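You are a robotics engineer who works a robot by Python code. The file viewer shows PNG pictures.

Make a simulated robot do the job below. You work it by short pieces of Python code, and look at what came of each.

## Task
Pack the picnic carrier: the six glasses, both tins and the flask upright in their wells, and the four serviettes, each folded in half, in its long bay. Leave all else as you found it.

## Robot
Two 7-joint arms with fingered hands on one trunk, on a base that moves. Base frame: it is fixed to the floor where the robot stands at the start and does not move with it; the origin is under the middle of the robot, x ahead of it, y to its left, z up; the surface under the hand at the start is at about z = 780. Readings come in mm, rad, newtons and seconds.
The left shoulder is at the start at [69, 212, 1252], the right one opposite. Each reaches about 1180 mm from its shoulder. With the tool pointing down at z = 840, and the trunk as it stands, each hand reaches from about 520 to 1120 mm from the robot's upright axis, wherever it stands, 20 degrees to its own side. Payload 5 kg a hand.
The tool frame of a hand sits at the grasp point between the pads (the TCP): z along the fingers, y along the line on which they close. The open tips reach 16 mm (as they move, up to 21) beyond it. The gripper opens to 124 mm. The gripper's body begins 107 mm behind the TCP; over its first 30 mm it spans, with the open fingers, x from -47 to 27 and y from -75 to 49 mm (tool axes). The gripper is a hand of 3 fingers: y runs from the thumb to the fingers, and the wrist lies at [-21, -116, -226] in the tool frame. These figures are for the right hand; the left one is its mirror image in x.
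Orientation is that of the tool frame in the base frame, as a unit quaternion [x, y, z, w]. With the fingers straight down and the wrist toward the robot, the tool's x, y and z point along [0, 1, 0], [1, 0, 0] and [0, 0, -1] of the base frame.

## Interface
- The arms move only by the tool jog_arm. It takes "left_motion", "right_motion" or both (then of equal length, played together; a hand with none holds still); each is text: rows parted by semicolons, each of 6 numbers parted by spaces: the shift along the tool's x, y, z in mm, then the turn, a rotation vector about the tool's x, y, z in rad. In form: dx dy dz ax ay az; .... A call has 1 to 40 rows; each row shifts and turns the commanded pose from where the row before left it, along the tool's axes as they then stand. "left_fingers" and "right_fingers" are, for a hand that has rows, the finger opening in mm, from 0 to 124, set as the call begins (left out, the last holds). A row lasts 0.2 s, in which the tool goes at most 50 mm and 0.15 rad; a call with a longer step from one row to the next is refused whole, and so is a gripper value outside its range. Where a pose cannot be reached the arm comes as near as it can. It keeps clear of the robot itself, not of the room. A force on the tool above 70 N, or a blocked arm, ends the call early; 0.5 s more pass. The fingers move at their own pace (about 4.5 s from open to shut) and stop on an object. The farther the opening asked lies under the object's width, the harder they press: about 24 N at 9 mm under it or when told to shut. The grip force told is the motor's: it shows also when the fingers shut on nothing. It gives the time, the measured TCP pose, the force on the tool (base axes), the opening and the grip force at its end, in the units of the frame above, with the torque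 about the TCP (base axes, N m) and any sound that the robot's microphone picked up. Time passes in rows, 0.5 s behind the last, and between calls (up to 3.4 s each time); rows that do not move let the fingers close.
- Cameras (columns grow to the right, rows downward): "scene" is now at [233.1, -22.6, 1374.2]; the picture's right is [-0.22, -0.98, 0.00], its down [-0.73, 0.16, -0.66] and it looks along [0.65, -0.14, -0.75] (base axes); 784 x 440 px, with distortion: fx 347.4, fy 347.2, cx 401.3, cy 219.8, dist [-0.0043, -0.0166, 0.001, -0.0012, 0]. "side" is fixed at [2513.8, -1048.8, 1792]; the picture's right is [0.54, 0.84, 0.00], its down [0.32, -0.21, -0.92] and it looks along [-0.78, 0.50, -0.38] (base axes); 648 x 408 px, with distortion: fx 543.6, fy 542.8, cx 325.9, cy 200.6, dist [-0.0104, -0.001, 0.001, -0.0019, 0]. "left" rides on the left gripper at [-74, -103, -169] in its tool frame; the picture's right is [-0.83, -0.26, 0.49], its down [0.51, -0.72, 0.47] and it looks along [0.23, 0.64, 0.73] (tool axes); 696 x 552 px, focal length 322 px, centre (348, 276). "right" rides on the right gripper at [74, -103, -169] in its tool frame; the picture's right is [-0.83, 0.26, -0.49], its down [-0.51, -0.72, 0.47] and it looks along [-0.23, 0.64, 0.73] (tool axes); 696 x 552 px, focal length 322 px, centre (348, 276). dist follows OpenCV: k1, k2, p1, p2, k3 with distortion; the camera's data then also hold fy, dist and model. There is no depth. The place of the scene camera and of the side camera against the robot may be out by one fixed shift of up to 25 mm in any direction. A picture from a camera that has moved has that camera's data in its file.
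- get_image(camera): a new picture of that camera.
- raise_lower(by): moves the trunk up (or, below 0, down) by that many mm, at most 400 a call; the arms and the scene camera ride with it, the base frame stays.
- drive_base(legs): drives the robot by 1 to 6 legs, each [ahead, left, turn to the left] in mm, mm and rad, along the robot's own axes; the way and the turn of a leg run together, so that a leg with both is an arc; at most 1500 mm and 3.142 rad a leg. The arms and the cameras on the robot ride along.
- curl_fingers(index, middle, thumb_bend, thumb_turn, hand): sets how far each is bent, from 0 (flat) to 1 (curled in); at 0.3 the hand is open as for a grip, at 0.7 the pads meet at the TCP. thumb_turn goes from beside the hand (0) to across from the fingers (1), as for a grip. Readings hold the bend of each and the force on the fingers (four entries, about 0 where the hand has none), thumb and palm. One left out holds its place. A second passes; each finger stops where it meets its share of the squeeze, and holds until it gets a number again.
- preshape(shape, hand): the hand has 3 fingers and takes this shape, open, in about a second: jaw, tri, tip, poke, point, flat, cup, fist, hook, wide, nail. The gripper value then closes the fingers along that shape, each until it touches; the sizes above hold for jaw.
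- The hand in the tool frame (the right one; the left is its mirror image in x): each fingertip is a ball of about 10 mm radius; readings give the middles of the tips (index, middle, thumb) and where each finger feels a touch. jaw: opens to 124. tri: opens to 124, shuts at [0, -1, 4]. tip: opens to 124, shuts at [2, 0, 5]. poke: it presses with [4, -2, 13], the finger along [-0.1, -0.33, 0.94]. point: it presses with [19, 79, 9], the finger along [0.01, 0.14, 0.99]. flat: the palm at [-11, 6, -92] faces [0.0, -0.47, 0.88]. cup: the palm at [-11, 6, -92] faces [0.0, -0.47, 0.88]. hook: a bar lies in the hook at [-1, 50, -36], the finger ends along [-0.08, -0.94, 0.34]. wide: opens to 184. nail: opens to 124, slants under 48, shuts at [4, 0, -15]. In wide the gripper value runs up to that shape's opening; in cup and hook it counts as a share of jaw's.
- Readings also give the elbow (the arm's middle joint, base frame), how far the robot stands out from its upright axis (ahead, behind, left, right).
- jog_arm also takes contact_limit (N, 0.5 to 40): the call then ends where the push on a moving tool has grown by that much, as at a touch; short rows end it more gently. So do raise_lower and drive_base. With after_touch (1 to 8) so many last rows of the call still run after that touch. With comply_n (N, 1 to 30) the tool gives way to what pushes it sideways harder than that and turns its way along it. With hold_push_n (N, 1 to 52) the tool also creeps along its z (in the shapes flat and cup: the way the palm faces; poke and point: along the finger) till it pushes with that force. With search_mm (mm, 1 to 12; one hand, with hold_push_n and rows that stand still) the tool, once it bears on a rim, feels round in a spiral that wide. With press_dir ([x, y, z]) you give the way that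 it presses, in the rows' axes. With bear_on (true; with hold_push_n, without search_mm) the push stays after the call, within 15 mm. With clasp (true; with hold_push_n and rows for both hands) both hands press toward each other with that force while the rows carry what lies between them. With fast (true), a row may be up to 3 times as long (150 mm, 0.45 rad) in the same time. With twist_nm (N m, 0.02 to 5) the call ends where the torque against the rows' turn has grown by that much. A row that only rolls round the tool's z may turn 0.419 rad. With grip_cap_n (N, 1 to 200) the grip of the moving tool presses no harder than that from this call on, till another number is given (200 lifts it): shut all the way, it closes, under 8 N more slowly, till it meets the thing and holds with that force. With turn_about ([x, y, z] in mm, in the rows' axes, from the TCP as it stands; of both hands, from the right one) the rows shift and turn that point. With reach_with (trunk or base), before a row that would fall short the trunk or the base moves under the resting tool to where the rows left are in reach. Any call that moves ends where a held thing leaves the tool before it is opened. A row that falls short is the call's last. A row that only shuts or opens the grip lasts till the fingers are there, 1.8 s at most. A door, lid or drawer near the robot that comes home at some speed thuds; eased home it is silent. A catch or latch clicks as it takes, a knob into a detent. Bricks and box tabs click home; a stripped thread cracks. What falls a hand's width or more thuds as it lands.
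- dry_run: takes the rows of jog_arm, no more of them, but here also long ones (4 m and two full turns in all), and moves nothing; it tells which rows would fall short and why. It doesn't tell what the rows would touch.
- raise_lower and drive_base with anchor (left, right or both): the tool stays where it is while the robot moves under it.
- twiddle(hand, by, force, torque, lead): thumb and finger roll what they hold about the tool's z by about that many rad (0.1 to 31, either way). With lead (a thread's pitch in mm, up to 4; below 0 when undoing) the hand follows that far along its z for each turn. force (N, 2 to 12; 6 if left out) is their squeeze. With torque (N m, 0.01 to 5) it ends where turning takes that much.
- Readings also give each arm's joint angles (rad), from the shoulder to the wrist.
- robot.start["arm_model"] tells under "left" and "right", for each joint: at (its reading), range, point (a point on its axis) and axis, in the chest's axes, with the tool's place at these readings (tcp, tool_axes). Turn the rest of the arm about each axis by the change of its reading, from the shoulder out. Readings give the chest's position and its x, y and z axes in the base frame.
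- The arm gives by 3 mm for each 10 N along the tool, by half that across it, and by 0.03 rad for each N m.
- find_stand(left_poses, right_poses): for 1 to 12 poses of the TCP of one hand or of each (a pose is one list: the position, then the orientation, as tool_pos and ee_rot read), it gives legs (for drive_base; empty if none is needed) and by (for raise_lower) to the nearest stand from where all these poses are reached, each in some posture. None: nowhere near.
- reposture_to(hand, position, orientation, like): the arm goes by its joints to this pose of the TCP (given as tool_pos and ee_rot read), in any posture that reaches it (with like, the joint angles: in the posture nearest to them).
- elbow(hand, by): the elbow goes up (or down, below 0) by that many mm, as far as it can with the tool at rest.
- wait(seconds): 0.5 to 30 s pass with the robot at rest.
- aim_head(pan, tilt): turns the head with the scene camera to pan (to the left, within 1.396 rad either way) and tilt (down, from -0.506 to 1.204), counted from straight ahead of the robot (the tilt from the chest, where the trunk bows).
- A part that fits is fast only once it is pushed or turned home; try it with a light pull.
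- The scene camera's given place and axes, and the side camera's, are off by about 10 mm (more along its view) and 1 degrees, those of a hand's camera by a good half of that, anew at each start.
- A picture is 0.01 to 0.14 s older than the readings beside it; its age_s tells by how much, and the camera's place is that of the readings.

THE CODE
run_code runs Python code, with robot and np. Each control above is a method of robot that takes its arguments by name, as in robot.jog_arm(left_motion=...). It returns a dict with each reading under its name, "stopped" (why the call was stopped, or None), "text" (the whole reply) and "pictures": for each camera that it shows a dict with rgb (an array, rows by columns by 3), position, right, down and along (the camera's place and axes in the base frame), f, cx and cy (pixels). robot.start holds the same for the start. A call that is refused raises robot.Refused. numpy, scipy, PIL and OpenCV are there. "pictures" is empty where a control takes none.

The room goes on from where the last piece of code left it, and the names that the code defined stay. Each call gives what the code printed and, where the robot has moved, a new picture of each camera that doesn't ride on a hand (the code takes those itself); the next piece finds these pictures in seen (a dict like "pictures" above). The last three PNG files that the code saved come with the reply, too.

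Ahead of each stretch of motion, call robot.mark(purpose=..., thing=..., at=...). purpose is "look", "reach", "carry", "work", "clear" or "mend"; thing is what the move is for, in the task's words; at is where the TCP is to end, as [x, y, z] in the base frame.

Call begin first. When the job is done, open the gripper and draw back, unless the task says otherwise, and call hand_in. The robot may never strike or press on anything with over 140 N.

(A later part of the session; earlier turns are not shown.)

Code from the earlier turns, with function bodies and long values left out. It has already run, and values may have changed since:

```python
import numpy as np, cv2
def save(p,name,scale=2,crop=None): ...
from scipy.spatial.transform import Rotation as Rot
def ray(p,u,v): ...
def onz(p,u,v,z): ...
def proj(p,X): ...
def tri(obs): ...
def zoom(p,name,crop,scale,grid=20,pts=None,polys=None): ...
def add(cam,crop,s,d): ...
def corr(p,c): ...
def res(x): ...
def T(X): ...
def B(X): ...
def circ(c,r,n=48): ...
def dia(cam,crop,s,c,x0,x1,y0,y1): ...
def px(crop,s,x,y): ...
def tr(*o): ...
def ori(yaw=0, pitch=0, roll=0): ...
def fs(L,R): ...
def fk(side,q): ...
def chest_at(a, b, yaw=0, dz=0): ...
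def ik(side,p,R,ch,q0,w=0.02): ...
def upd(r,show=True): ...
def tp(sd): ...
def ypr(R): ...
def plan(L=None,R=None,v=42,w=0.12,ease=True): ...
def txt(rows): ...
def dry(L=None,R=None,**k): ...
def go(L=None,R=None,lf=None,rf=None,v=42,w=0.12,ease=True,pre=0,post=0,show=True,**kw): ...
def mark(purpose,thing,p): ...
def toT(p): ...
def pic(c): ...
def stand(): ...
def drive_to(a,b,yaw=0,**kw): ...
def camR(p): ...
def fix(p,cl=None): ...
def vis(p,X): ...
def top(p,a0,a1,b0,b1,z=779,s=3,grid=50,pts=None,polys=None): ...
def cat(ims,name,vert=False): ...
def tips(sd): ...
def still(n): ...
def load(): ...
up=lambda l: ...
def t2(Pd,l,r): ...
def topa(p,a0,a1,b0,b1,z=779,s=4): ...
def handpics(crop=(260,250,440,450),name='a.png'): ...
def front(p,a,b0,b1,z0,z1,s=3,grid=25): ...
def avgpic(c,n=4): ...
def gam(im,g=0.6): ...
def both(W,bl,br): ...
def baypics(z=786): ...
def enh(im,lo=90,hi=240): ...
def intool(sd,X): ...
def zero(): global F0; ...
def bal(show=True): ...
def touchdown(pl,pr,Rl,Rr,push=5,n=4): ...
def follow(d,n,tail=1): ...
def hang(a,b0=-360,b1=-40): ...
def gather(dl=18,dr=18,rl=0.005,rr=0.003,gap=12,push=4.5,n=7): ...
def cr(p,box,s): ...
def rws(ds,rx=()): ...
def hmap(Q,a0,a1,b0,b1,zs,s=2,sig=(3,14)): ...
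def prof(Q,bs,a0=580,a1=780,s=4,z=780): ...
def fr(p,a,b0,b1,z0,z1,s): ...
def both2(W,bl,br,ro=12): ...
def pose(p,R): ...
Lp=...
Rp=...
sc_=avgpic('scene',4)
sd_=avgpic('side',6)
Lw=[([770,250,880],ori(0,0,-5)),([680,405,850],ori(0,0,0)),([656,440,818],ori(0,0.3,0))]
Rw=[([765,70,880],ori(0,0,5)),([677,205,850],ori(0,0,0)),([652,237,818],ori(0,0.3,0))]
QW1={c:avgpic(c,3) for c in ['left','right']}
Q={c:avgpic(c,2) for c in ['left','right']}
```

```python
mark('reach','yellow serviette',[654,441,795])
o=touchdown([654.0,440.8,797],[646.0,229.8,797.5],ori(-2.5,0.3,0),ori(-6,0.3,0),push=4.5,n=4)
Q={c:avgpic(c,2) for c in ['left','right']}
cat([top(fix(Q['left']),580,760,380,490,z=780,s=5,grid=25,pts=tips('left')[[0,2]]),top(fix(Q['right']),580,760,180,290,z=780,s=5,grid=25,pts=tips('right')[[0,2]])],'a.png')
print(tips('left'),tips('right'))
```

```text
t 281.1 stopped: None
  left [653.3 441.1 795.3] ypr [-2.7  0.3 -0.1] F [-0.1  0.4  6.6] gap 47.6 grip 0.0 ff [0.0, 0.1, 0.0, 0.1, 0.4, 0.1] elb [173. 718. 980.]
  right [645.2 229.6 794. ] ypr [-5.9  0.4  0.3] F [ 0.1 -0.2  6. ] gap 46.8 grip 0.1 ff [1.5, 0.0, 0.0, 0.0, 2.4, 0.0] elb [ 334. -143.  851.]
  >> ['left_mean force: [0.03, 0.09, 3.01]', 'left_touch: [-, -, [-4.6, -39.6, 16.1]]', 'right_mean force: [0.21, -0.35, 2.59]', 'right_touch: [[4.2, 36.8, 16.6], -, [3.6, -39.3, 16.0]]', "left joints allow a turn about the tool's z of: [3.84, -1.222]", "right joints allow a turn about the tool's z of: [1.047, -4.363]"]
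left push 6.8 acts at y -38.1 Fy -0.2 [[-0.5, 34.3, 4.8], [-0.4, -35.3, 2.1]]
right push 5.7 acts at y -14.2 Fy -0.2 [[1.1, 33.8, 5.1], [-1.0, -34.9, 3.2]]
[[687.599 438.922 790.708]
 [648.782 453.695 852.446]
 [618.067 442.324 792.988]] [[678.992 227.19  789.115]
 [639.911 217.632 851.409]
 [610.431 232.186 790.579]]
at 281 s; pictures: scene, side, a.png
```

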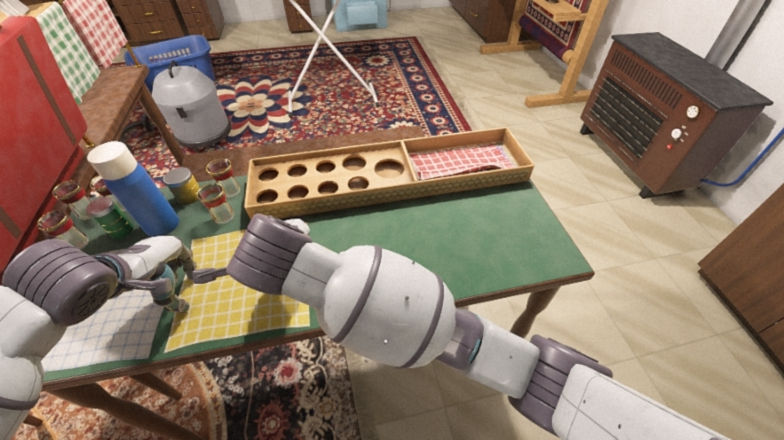

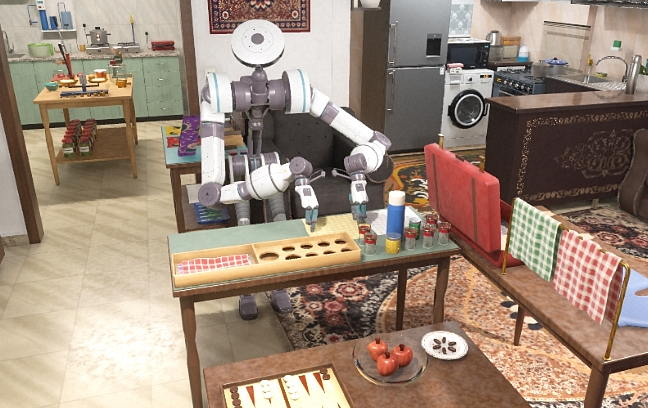

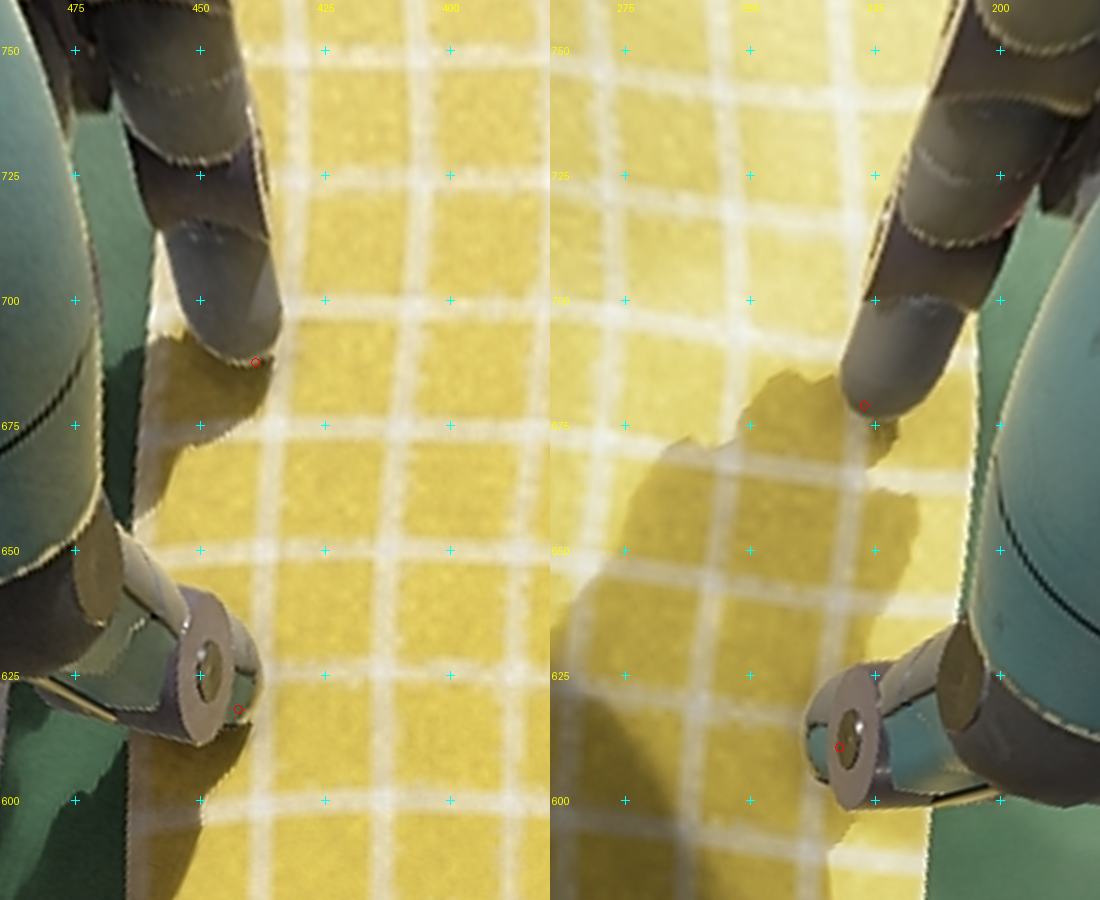

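```python
mark('work','yellow serviette',[636,441,795])
ds=[0,-2.8,-2.8,-2.8,-2.8,-2.8,-2.8,-1,0]
r=upd(robot.jog_arm(left_motion=rws(ds,[0.009]),right_motion=rws(ds),left_fingers=13,right_fingers=13,hold_push_n=4.5,grip_cap_n=200)); bal()
Q={c:avgpic(c,2) for c in ['left','right']}
cat([top(fix(Q[c]),530,820,190,490,z=780,s=3,pts=list(tips('left')[[0,2]])+list(tips('right')[[0,2]])) for c in ['left','right']],'a.png')
cat([cr(Q['left'],(230,230,480,480),3.4),cr(Q['right'],(216,230,466,480),3.4)],'b.png')
```

```text
t 283.0 stopped: stopped in row 7 (left hand): the held thing left the tool; the commanded pose is now the measured one
  left [640.2 441.8 795.7] ypr [-2.9  0.  -0.2] F [-3.2 -0.1  5.3] gap 9.0 grip 0.0 ff [0.0, 0.0, 0.0, 0.1, 0.0, 0.0] elb [165. 723. 985.]
  right [633.1 230.8 793.3] ypr [-5.9  0.4  0.2] F [ 0.2 -0.   0.9] gap 6.6 grip 7.3 ff [0.0, 0.0, 0.1, 0.1, 0.0, 0.1] elb [ 328. -144.  847.]
  >> ["left joints allow a turn about the tool's z of: [3.84, -1.222]", "right joints allow a turn about the tool's z of: [1.047, -4.538]", 'stopped in row 7 (left hand): the held thing left the tool; the commanded pose is now the measured one']
left push 5.5 acts at y 2.0 Fy -3.3 [[-3.0, 13.1, 5.0], [0.6, -17.7, 4.5]]
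right push 0.6 acts at y 28.9 Fy -0.2 [[3.5, 6.4, 3.6], [0.0, -11.0, 1.8]]
at 283 s; pictures: scene, side, a.png, b.png
```

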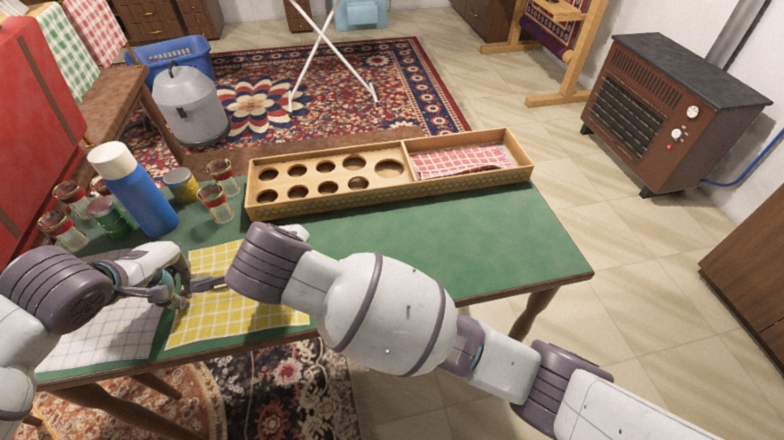

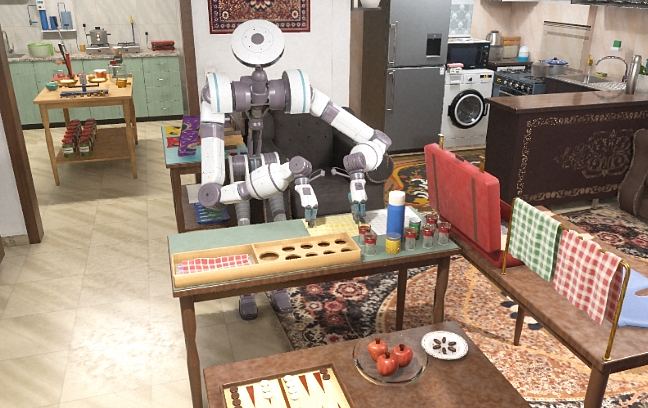

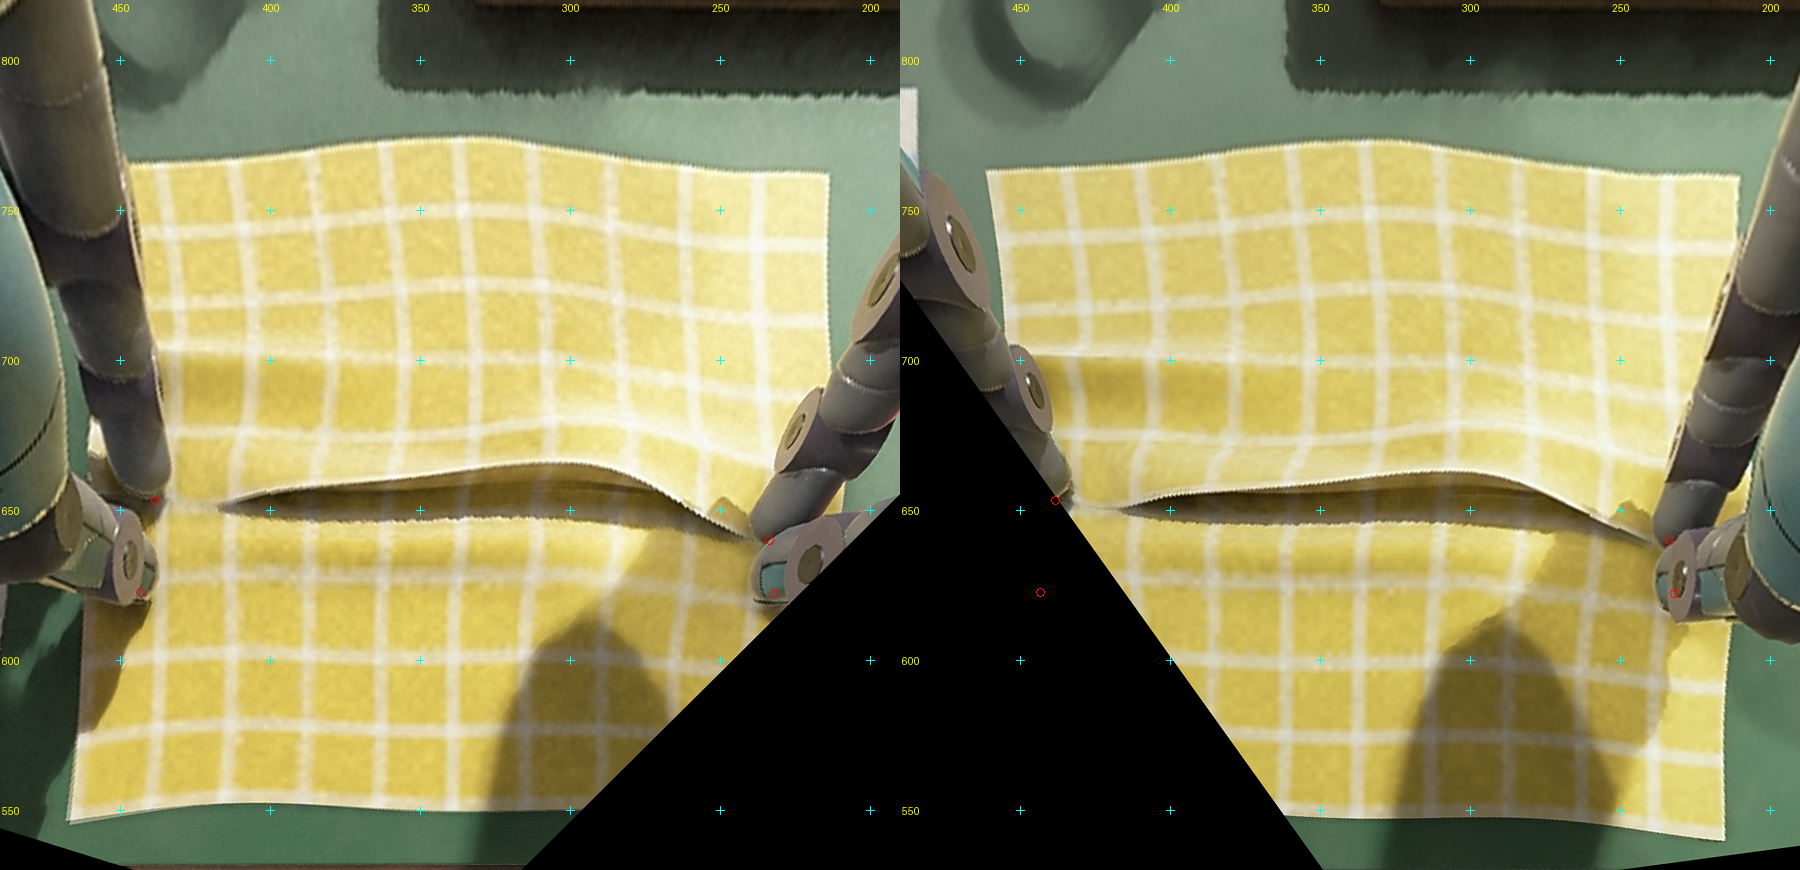

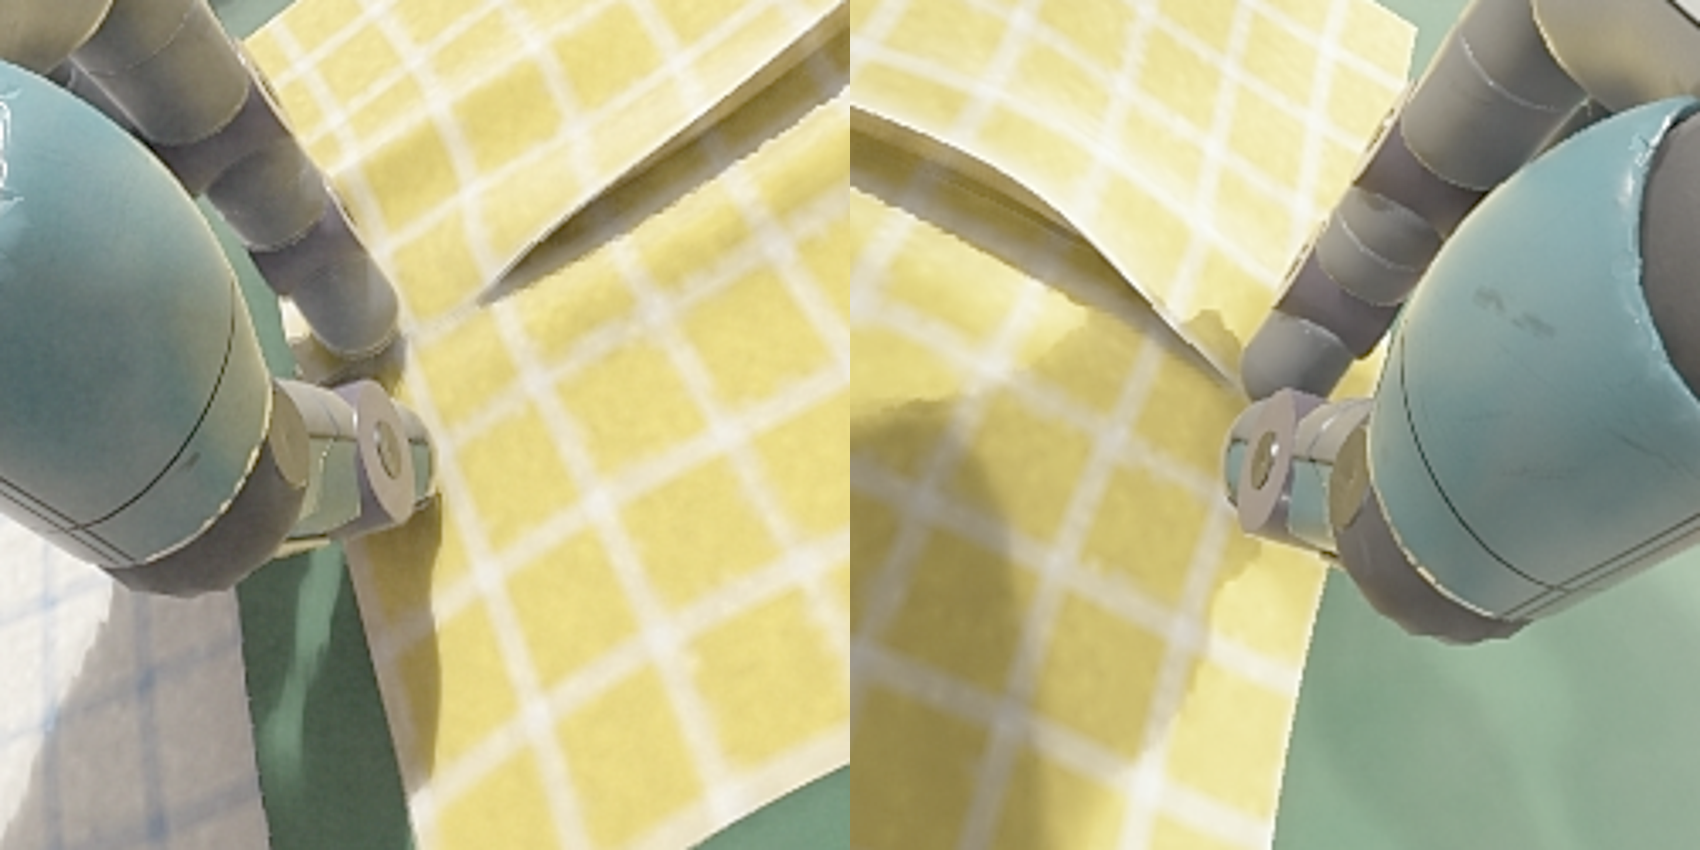

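```python
mark('mend','yellow serviette',[640,442,813])
r=upd(robot.jog_arm(left_motion=up([3,7,8]),right_motion=up([3,8,9])))
def clothpics(a0=530,a1=820,b0=190,b1=490,z=780):
    Q={c:avgpic(c,2) for c in ['left','right']}
    cat([top(fix(Q[c]),a0,a1,b0,b1,z=z,s=3,pts=list(tips('left')[[0,2]])+list(tips('right')[[0,2]])) for c in ['left','right']],'a.png')
    cat([cr(Q['left'],(230,230,480,480),3.4),cr(Q['right'],(216,230,466,480),3.4)],'b.png')
    return Q
Q=clothpics()
```

```text
t 284.5 stopped: None
  left [641.6 442.6 810.6] ypr [-2.9 -0.2 -0.1] F [ 0.1  0.  -0.2] gap 11.3 grip 0.1 ff [0.1, 0.0, 0.1, 0.1, 0.0, 0.0] elb [169. 726. 990.]
  right [633.8 230.2 812.3] ypr [-5.9  0.4  0.2] F [ 0.1 -0.2  0.1] gap 13.3 grip 0.0 ff [0.1, 0.0, 0.0, 0.0, 0.0, 0.0] elb [ 335. -140.  851.]
  >> ["left joints allow a turn about the tool's z of: [3.84, -1.047]", "right joints allow a turn about the tool's z of: [0.873, -4.538]"]
at 285 s; pictures: scene, side, a.png, b.png
```

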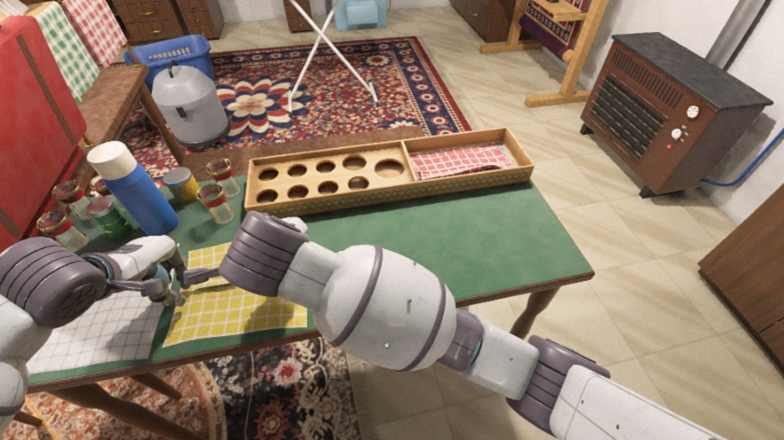

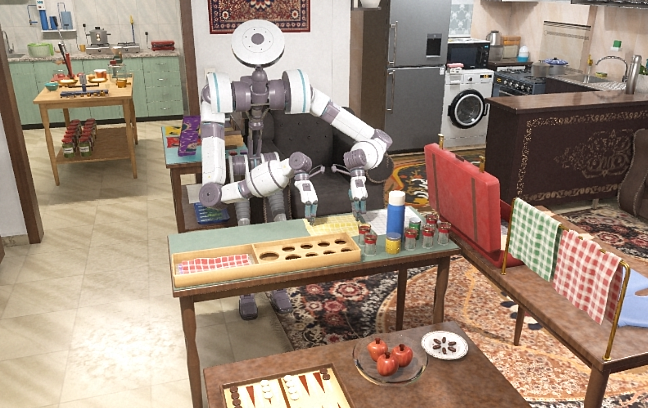

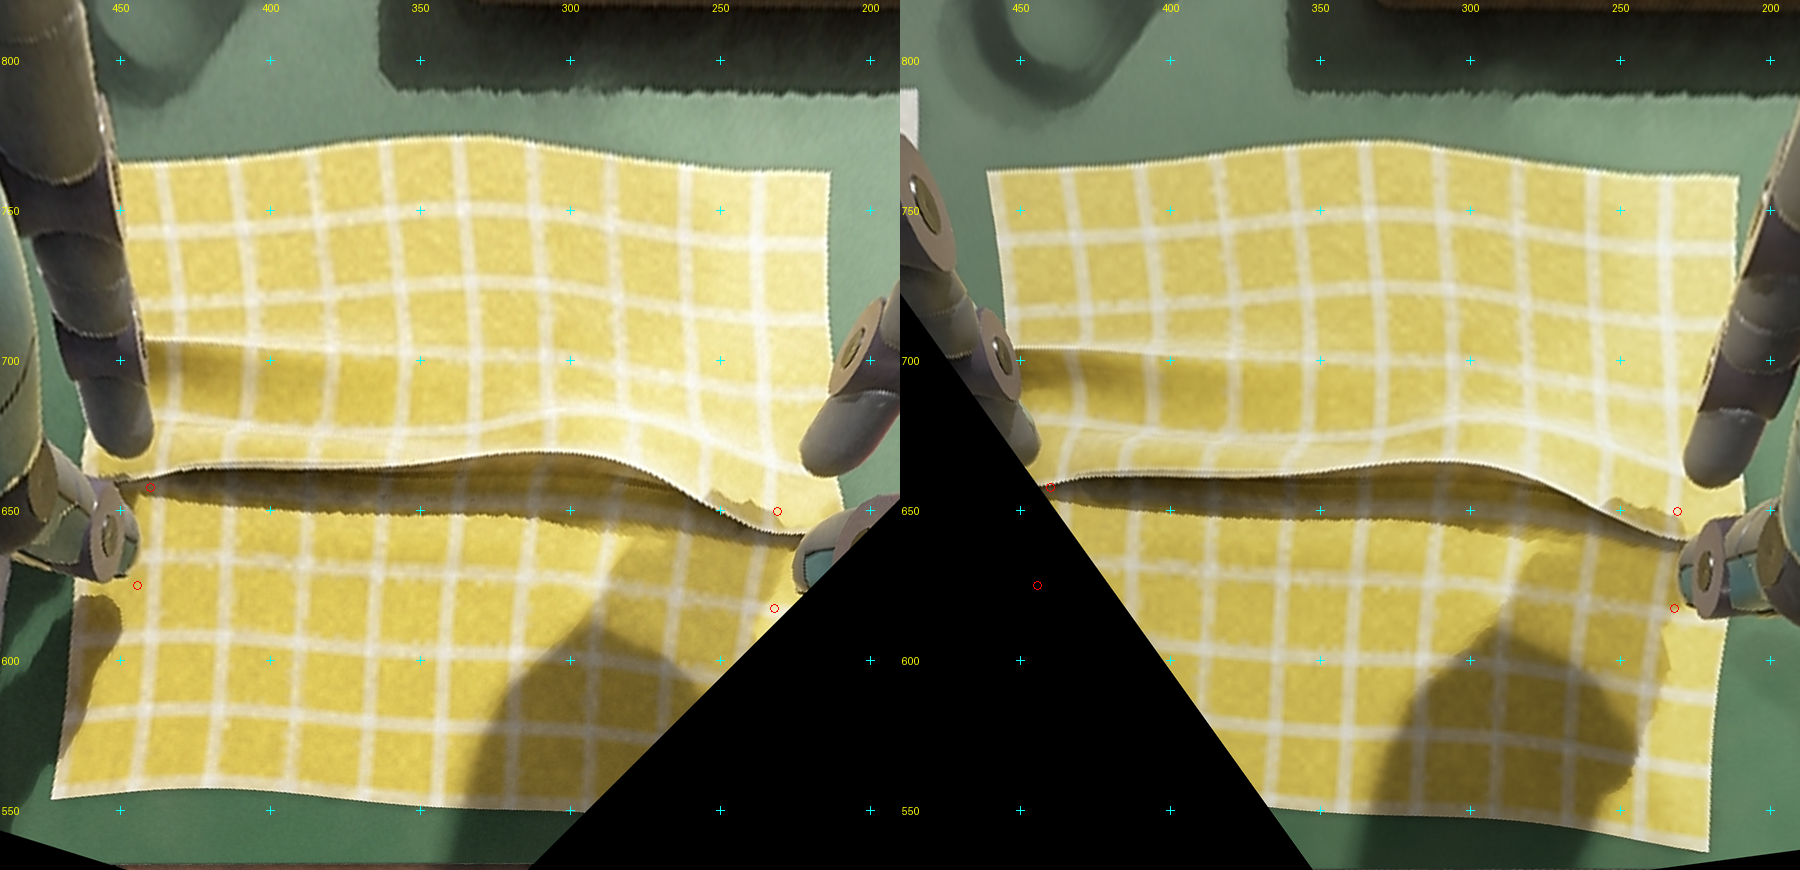

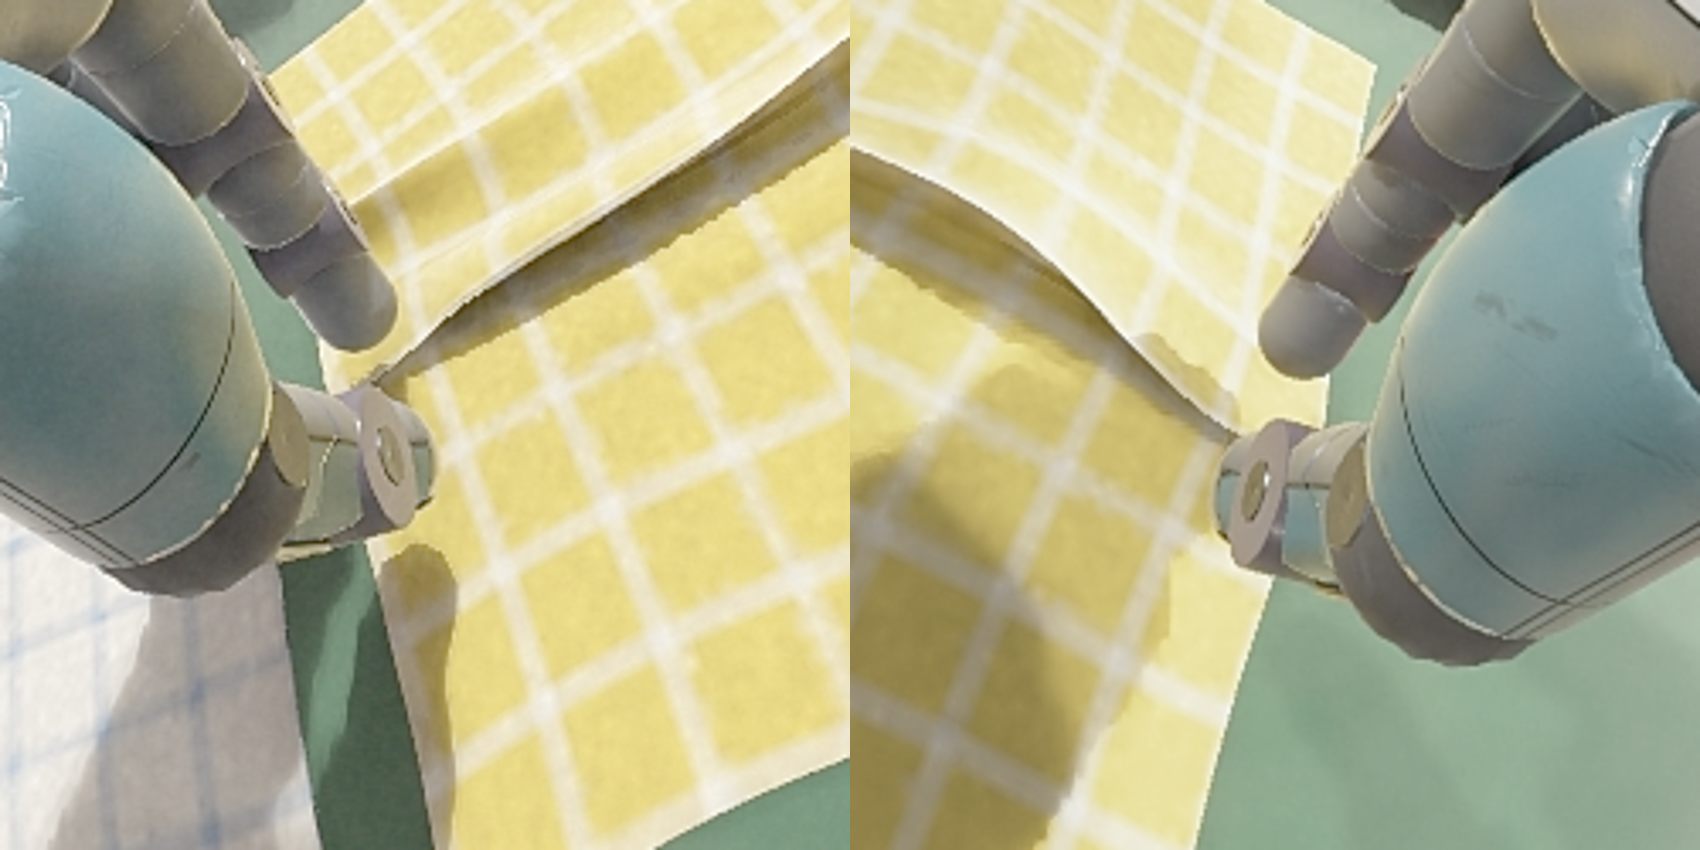

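```python
mark('reach','yellow serviette',[660,421,818])
r=go(L=[([644,440,820],ori(-2,0,-2)),([661,421,820],ori(0,0,-9))],R=[([637,235,821],ori(-4,0,2)),([656,268,821],ori(-8,0,9))],lf=28,rf=28,v=18,post=1)
Q=clothpics()
s6=avgpic('side',6); s7=avgpic('scene',4)
u,v=proj(fix(s6),np.array([[660,340,790.]]))[0]
cr(s6,(int(u-45),int(v-25),int(u+45),int(v+25)),14).save('c.png')
```

```text
t 286.0 stopped: None
  left [660.4 420.8 820.9] ypr [ 0.1  0.4 -8.8] F [ 0.   0.  -0.3] gap 27.7 grip 0.0 ff [0.0, 0.0, 0.0, 0.0, 0.1, 0.0] elb [175. 713. 975.]
  right [655.3 268.8 821.7] ypr [-7.9  0.   9.2] F [-0.3 -0.2  0. ] gap 27.7 grip 0.1 ff [0.0, 0.0, 0.1, 0.0, 0.0, 0.1] elb [ 333. -115.  847.]
  >> ["left joints allow a turn about the tool's z of: [3.665, -2.094]", "right joints allow a turn about the tool's z of: [0.873, -4.363]"]
at 286 s; pictures: scene, side, a.png, b.png, c.png
```

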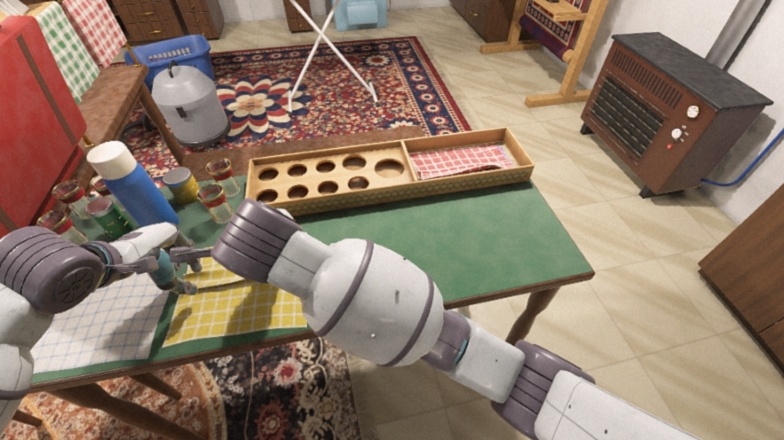

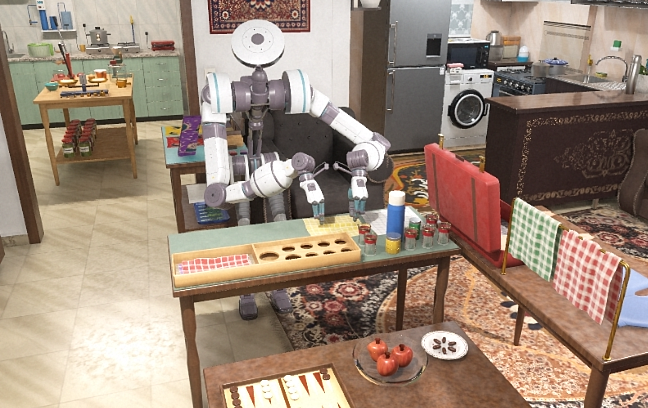

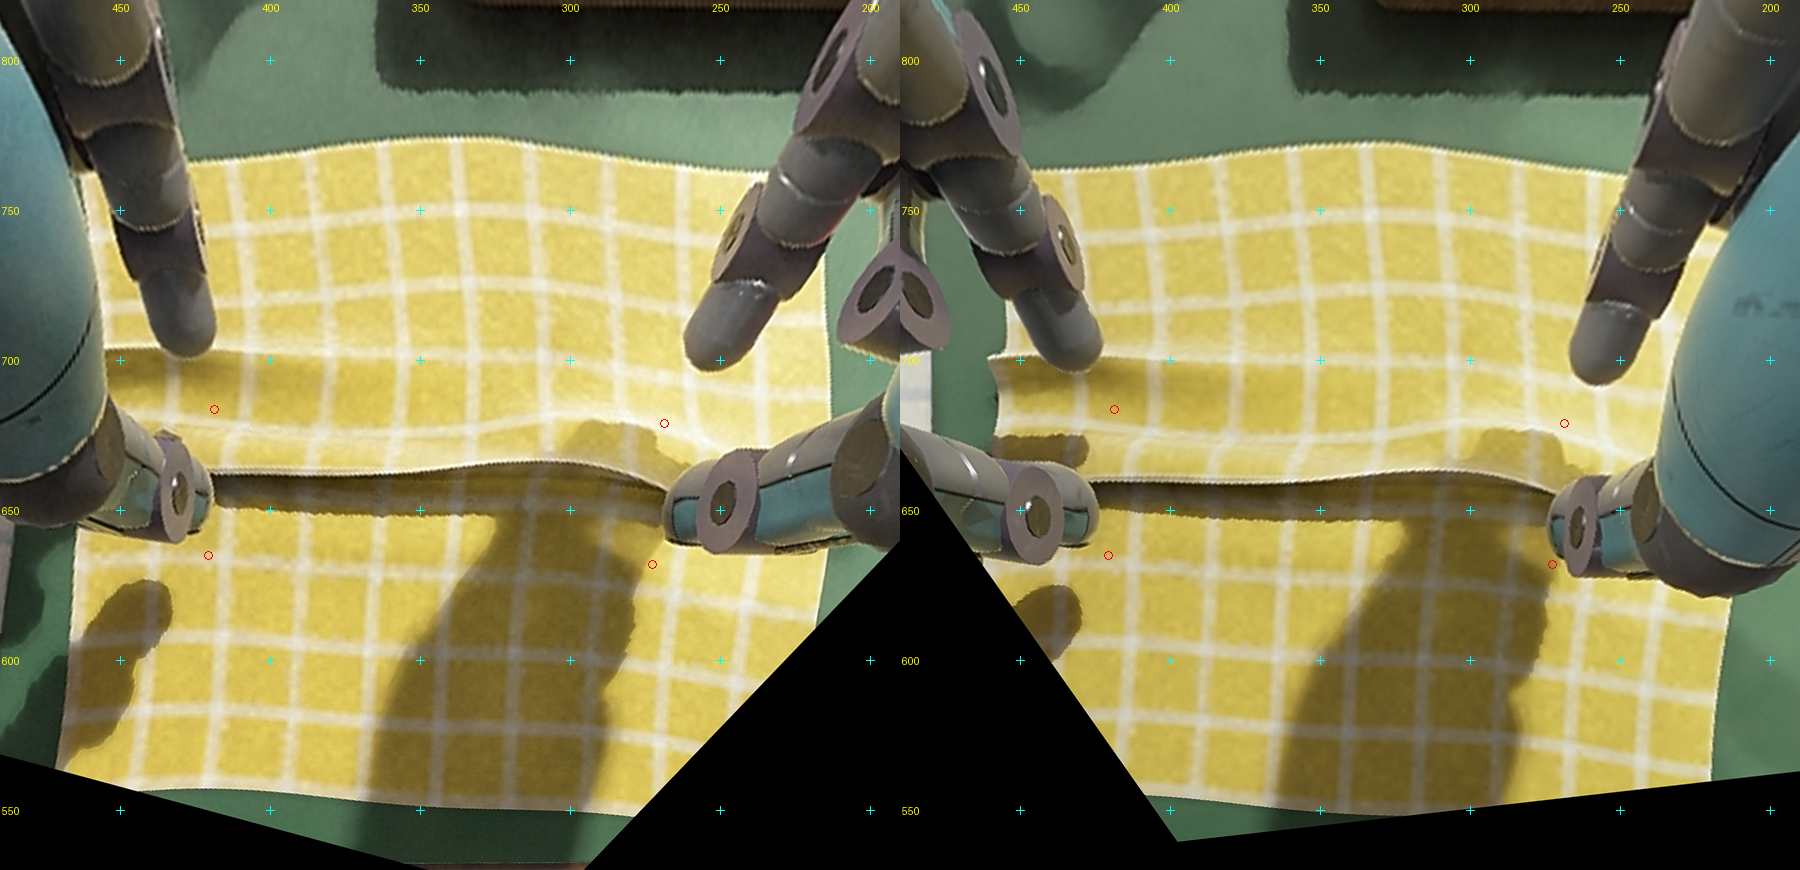

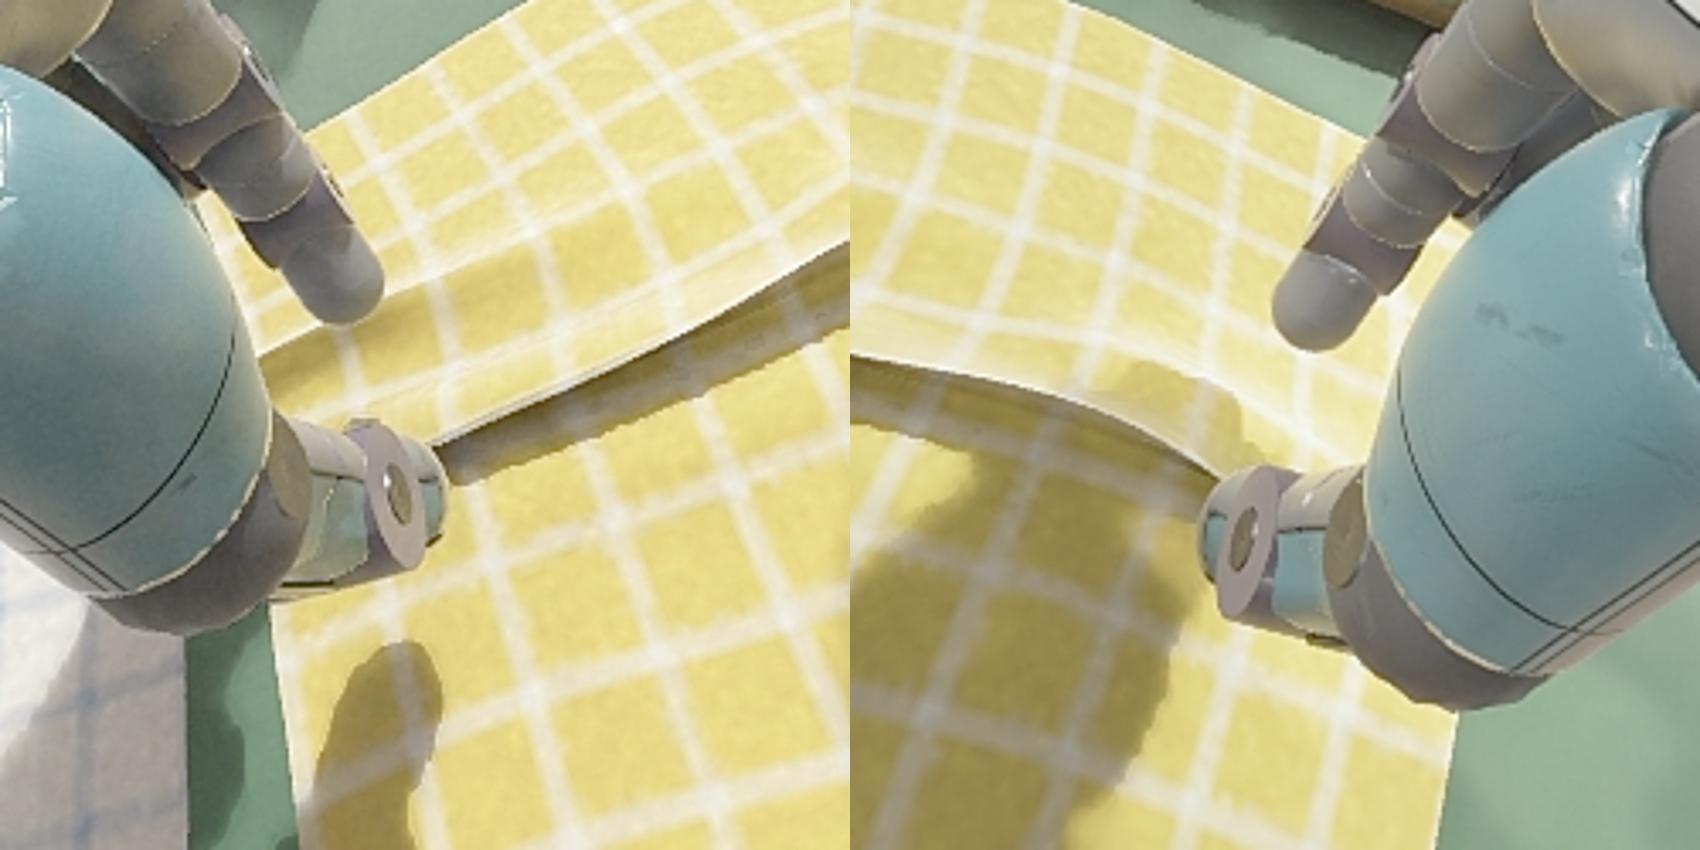

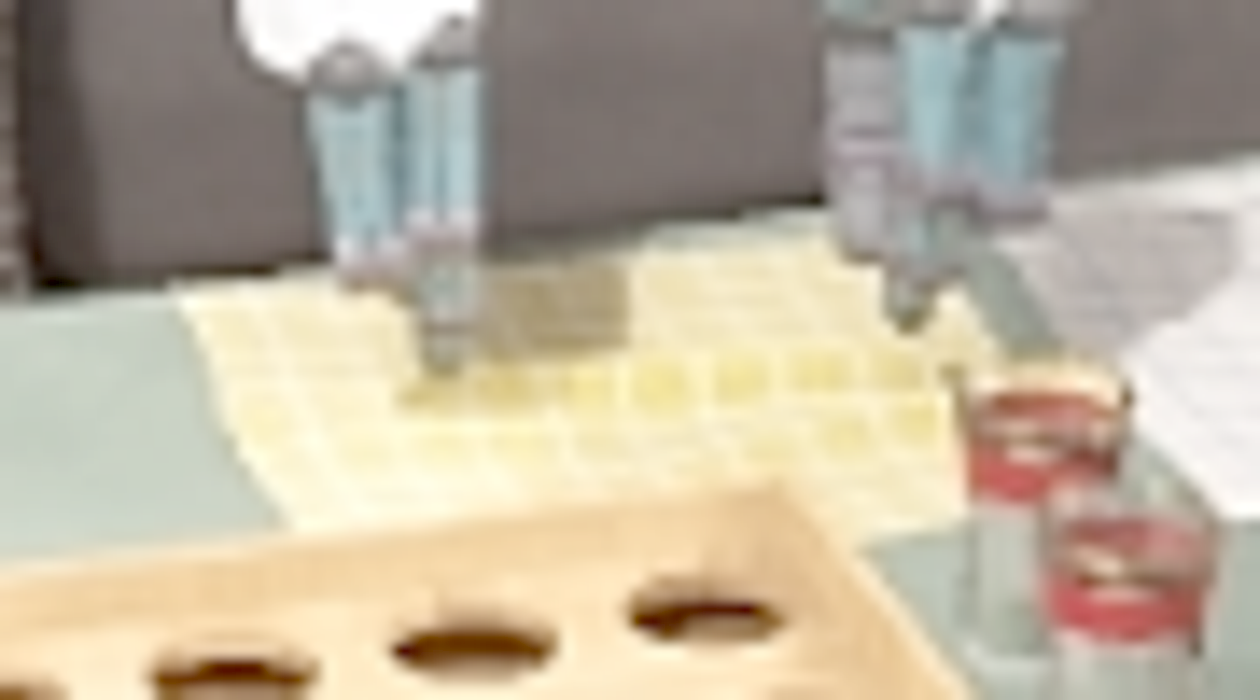

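```python
mark('reach','yellow serviette',[660,421,797])
go(L=[([660.5,421,796.5],ori(0,0.3,-9))],R=[([655,269,795.5],ori(-8,0.3,9))],v=12,post=1,show=True)
ds=[0,0.8,0.8,0.8,0.8,0.5,0,0]
r=upd(robot.jog_arm(left_motion=rws(ds),right_motion=rws(ds),left_fingers=0,right_fingers=0,grip_cap_n=12))
Q=clothpics()
```

```text
t 287.2 stopped: None
  left [661.  420.5 797.1] ypr [-0.   0.3 -9.3] F [ 0.1 -0.2  0.1] gap 28.1 grip 0.1 ff [0.0, 0.1, 0.0, 0.0, 0.0, 0.1] elb [169. 709. 966.]
  right [655.4 268.6 795.1] ypr [-7.8  0.3  9. ] F [-0.  -0.2  0.3] gap 27.7 grip 0.1 ff [0.0, 0.1, 0.0, 0.1, 0.1, 0.0] elb [ 321. -121.  840.]
  >> ["left joints allow a turn about the tool's z of: [3.665, -1.222]", "right joints allow a turn about the tool's z of: [1.047, -4.363]"]
t 290.6 stopped: None
  left [664.  419.9 797.7] ypr [ 0.2  0.3 -9.3] F [-1.2 -0.3  2.7] gap 0.0 grip 12.3 ff [0.1, 0.1, 0.0, 0.0, 0.1, 0.0] elb [173. 708. 965.]
  right [658.8 268.4 794.8] ypr [-7.8  0.3  9. ] F [0.  0.6 0.2] gap 0.0 grip 12.3 ff [0.0, 0.0, 0.1, 0.1, 0.0, 0.1] elb [ 322. -119.  840.]
  >> ['left_mean force: [-1.3, -0.11, 2.53]', 'right_mean force: [0.08, 0.7, 0.22]', "left joints allow a turn about the tool's z of: [3.665, -1.222]", "right joints allow a turn about the tool's z of: [1.047, -4.363]"]
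at 291 s; pictures: scene, side, a.png, b.png
```

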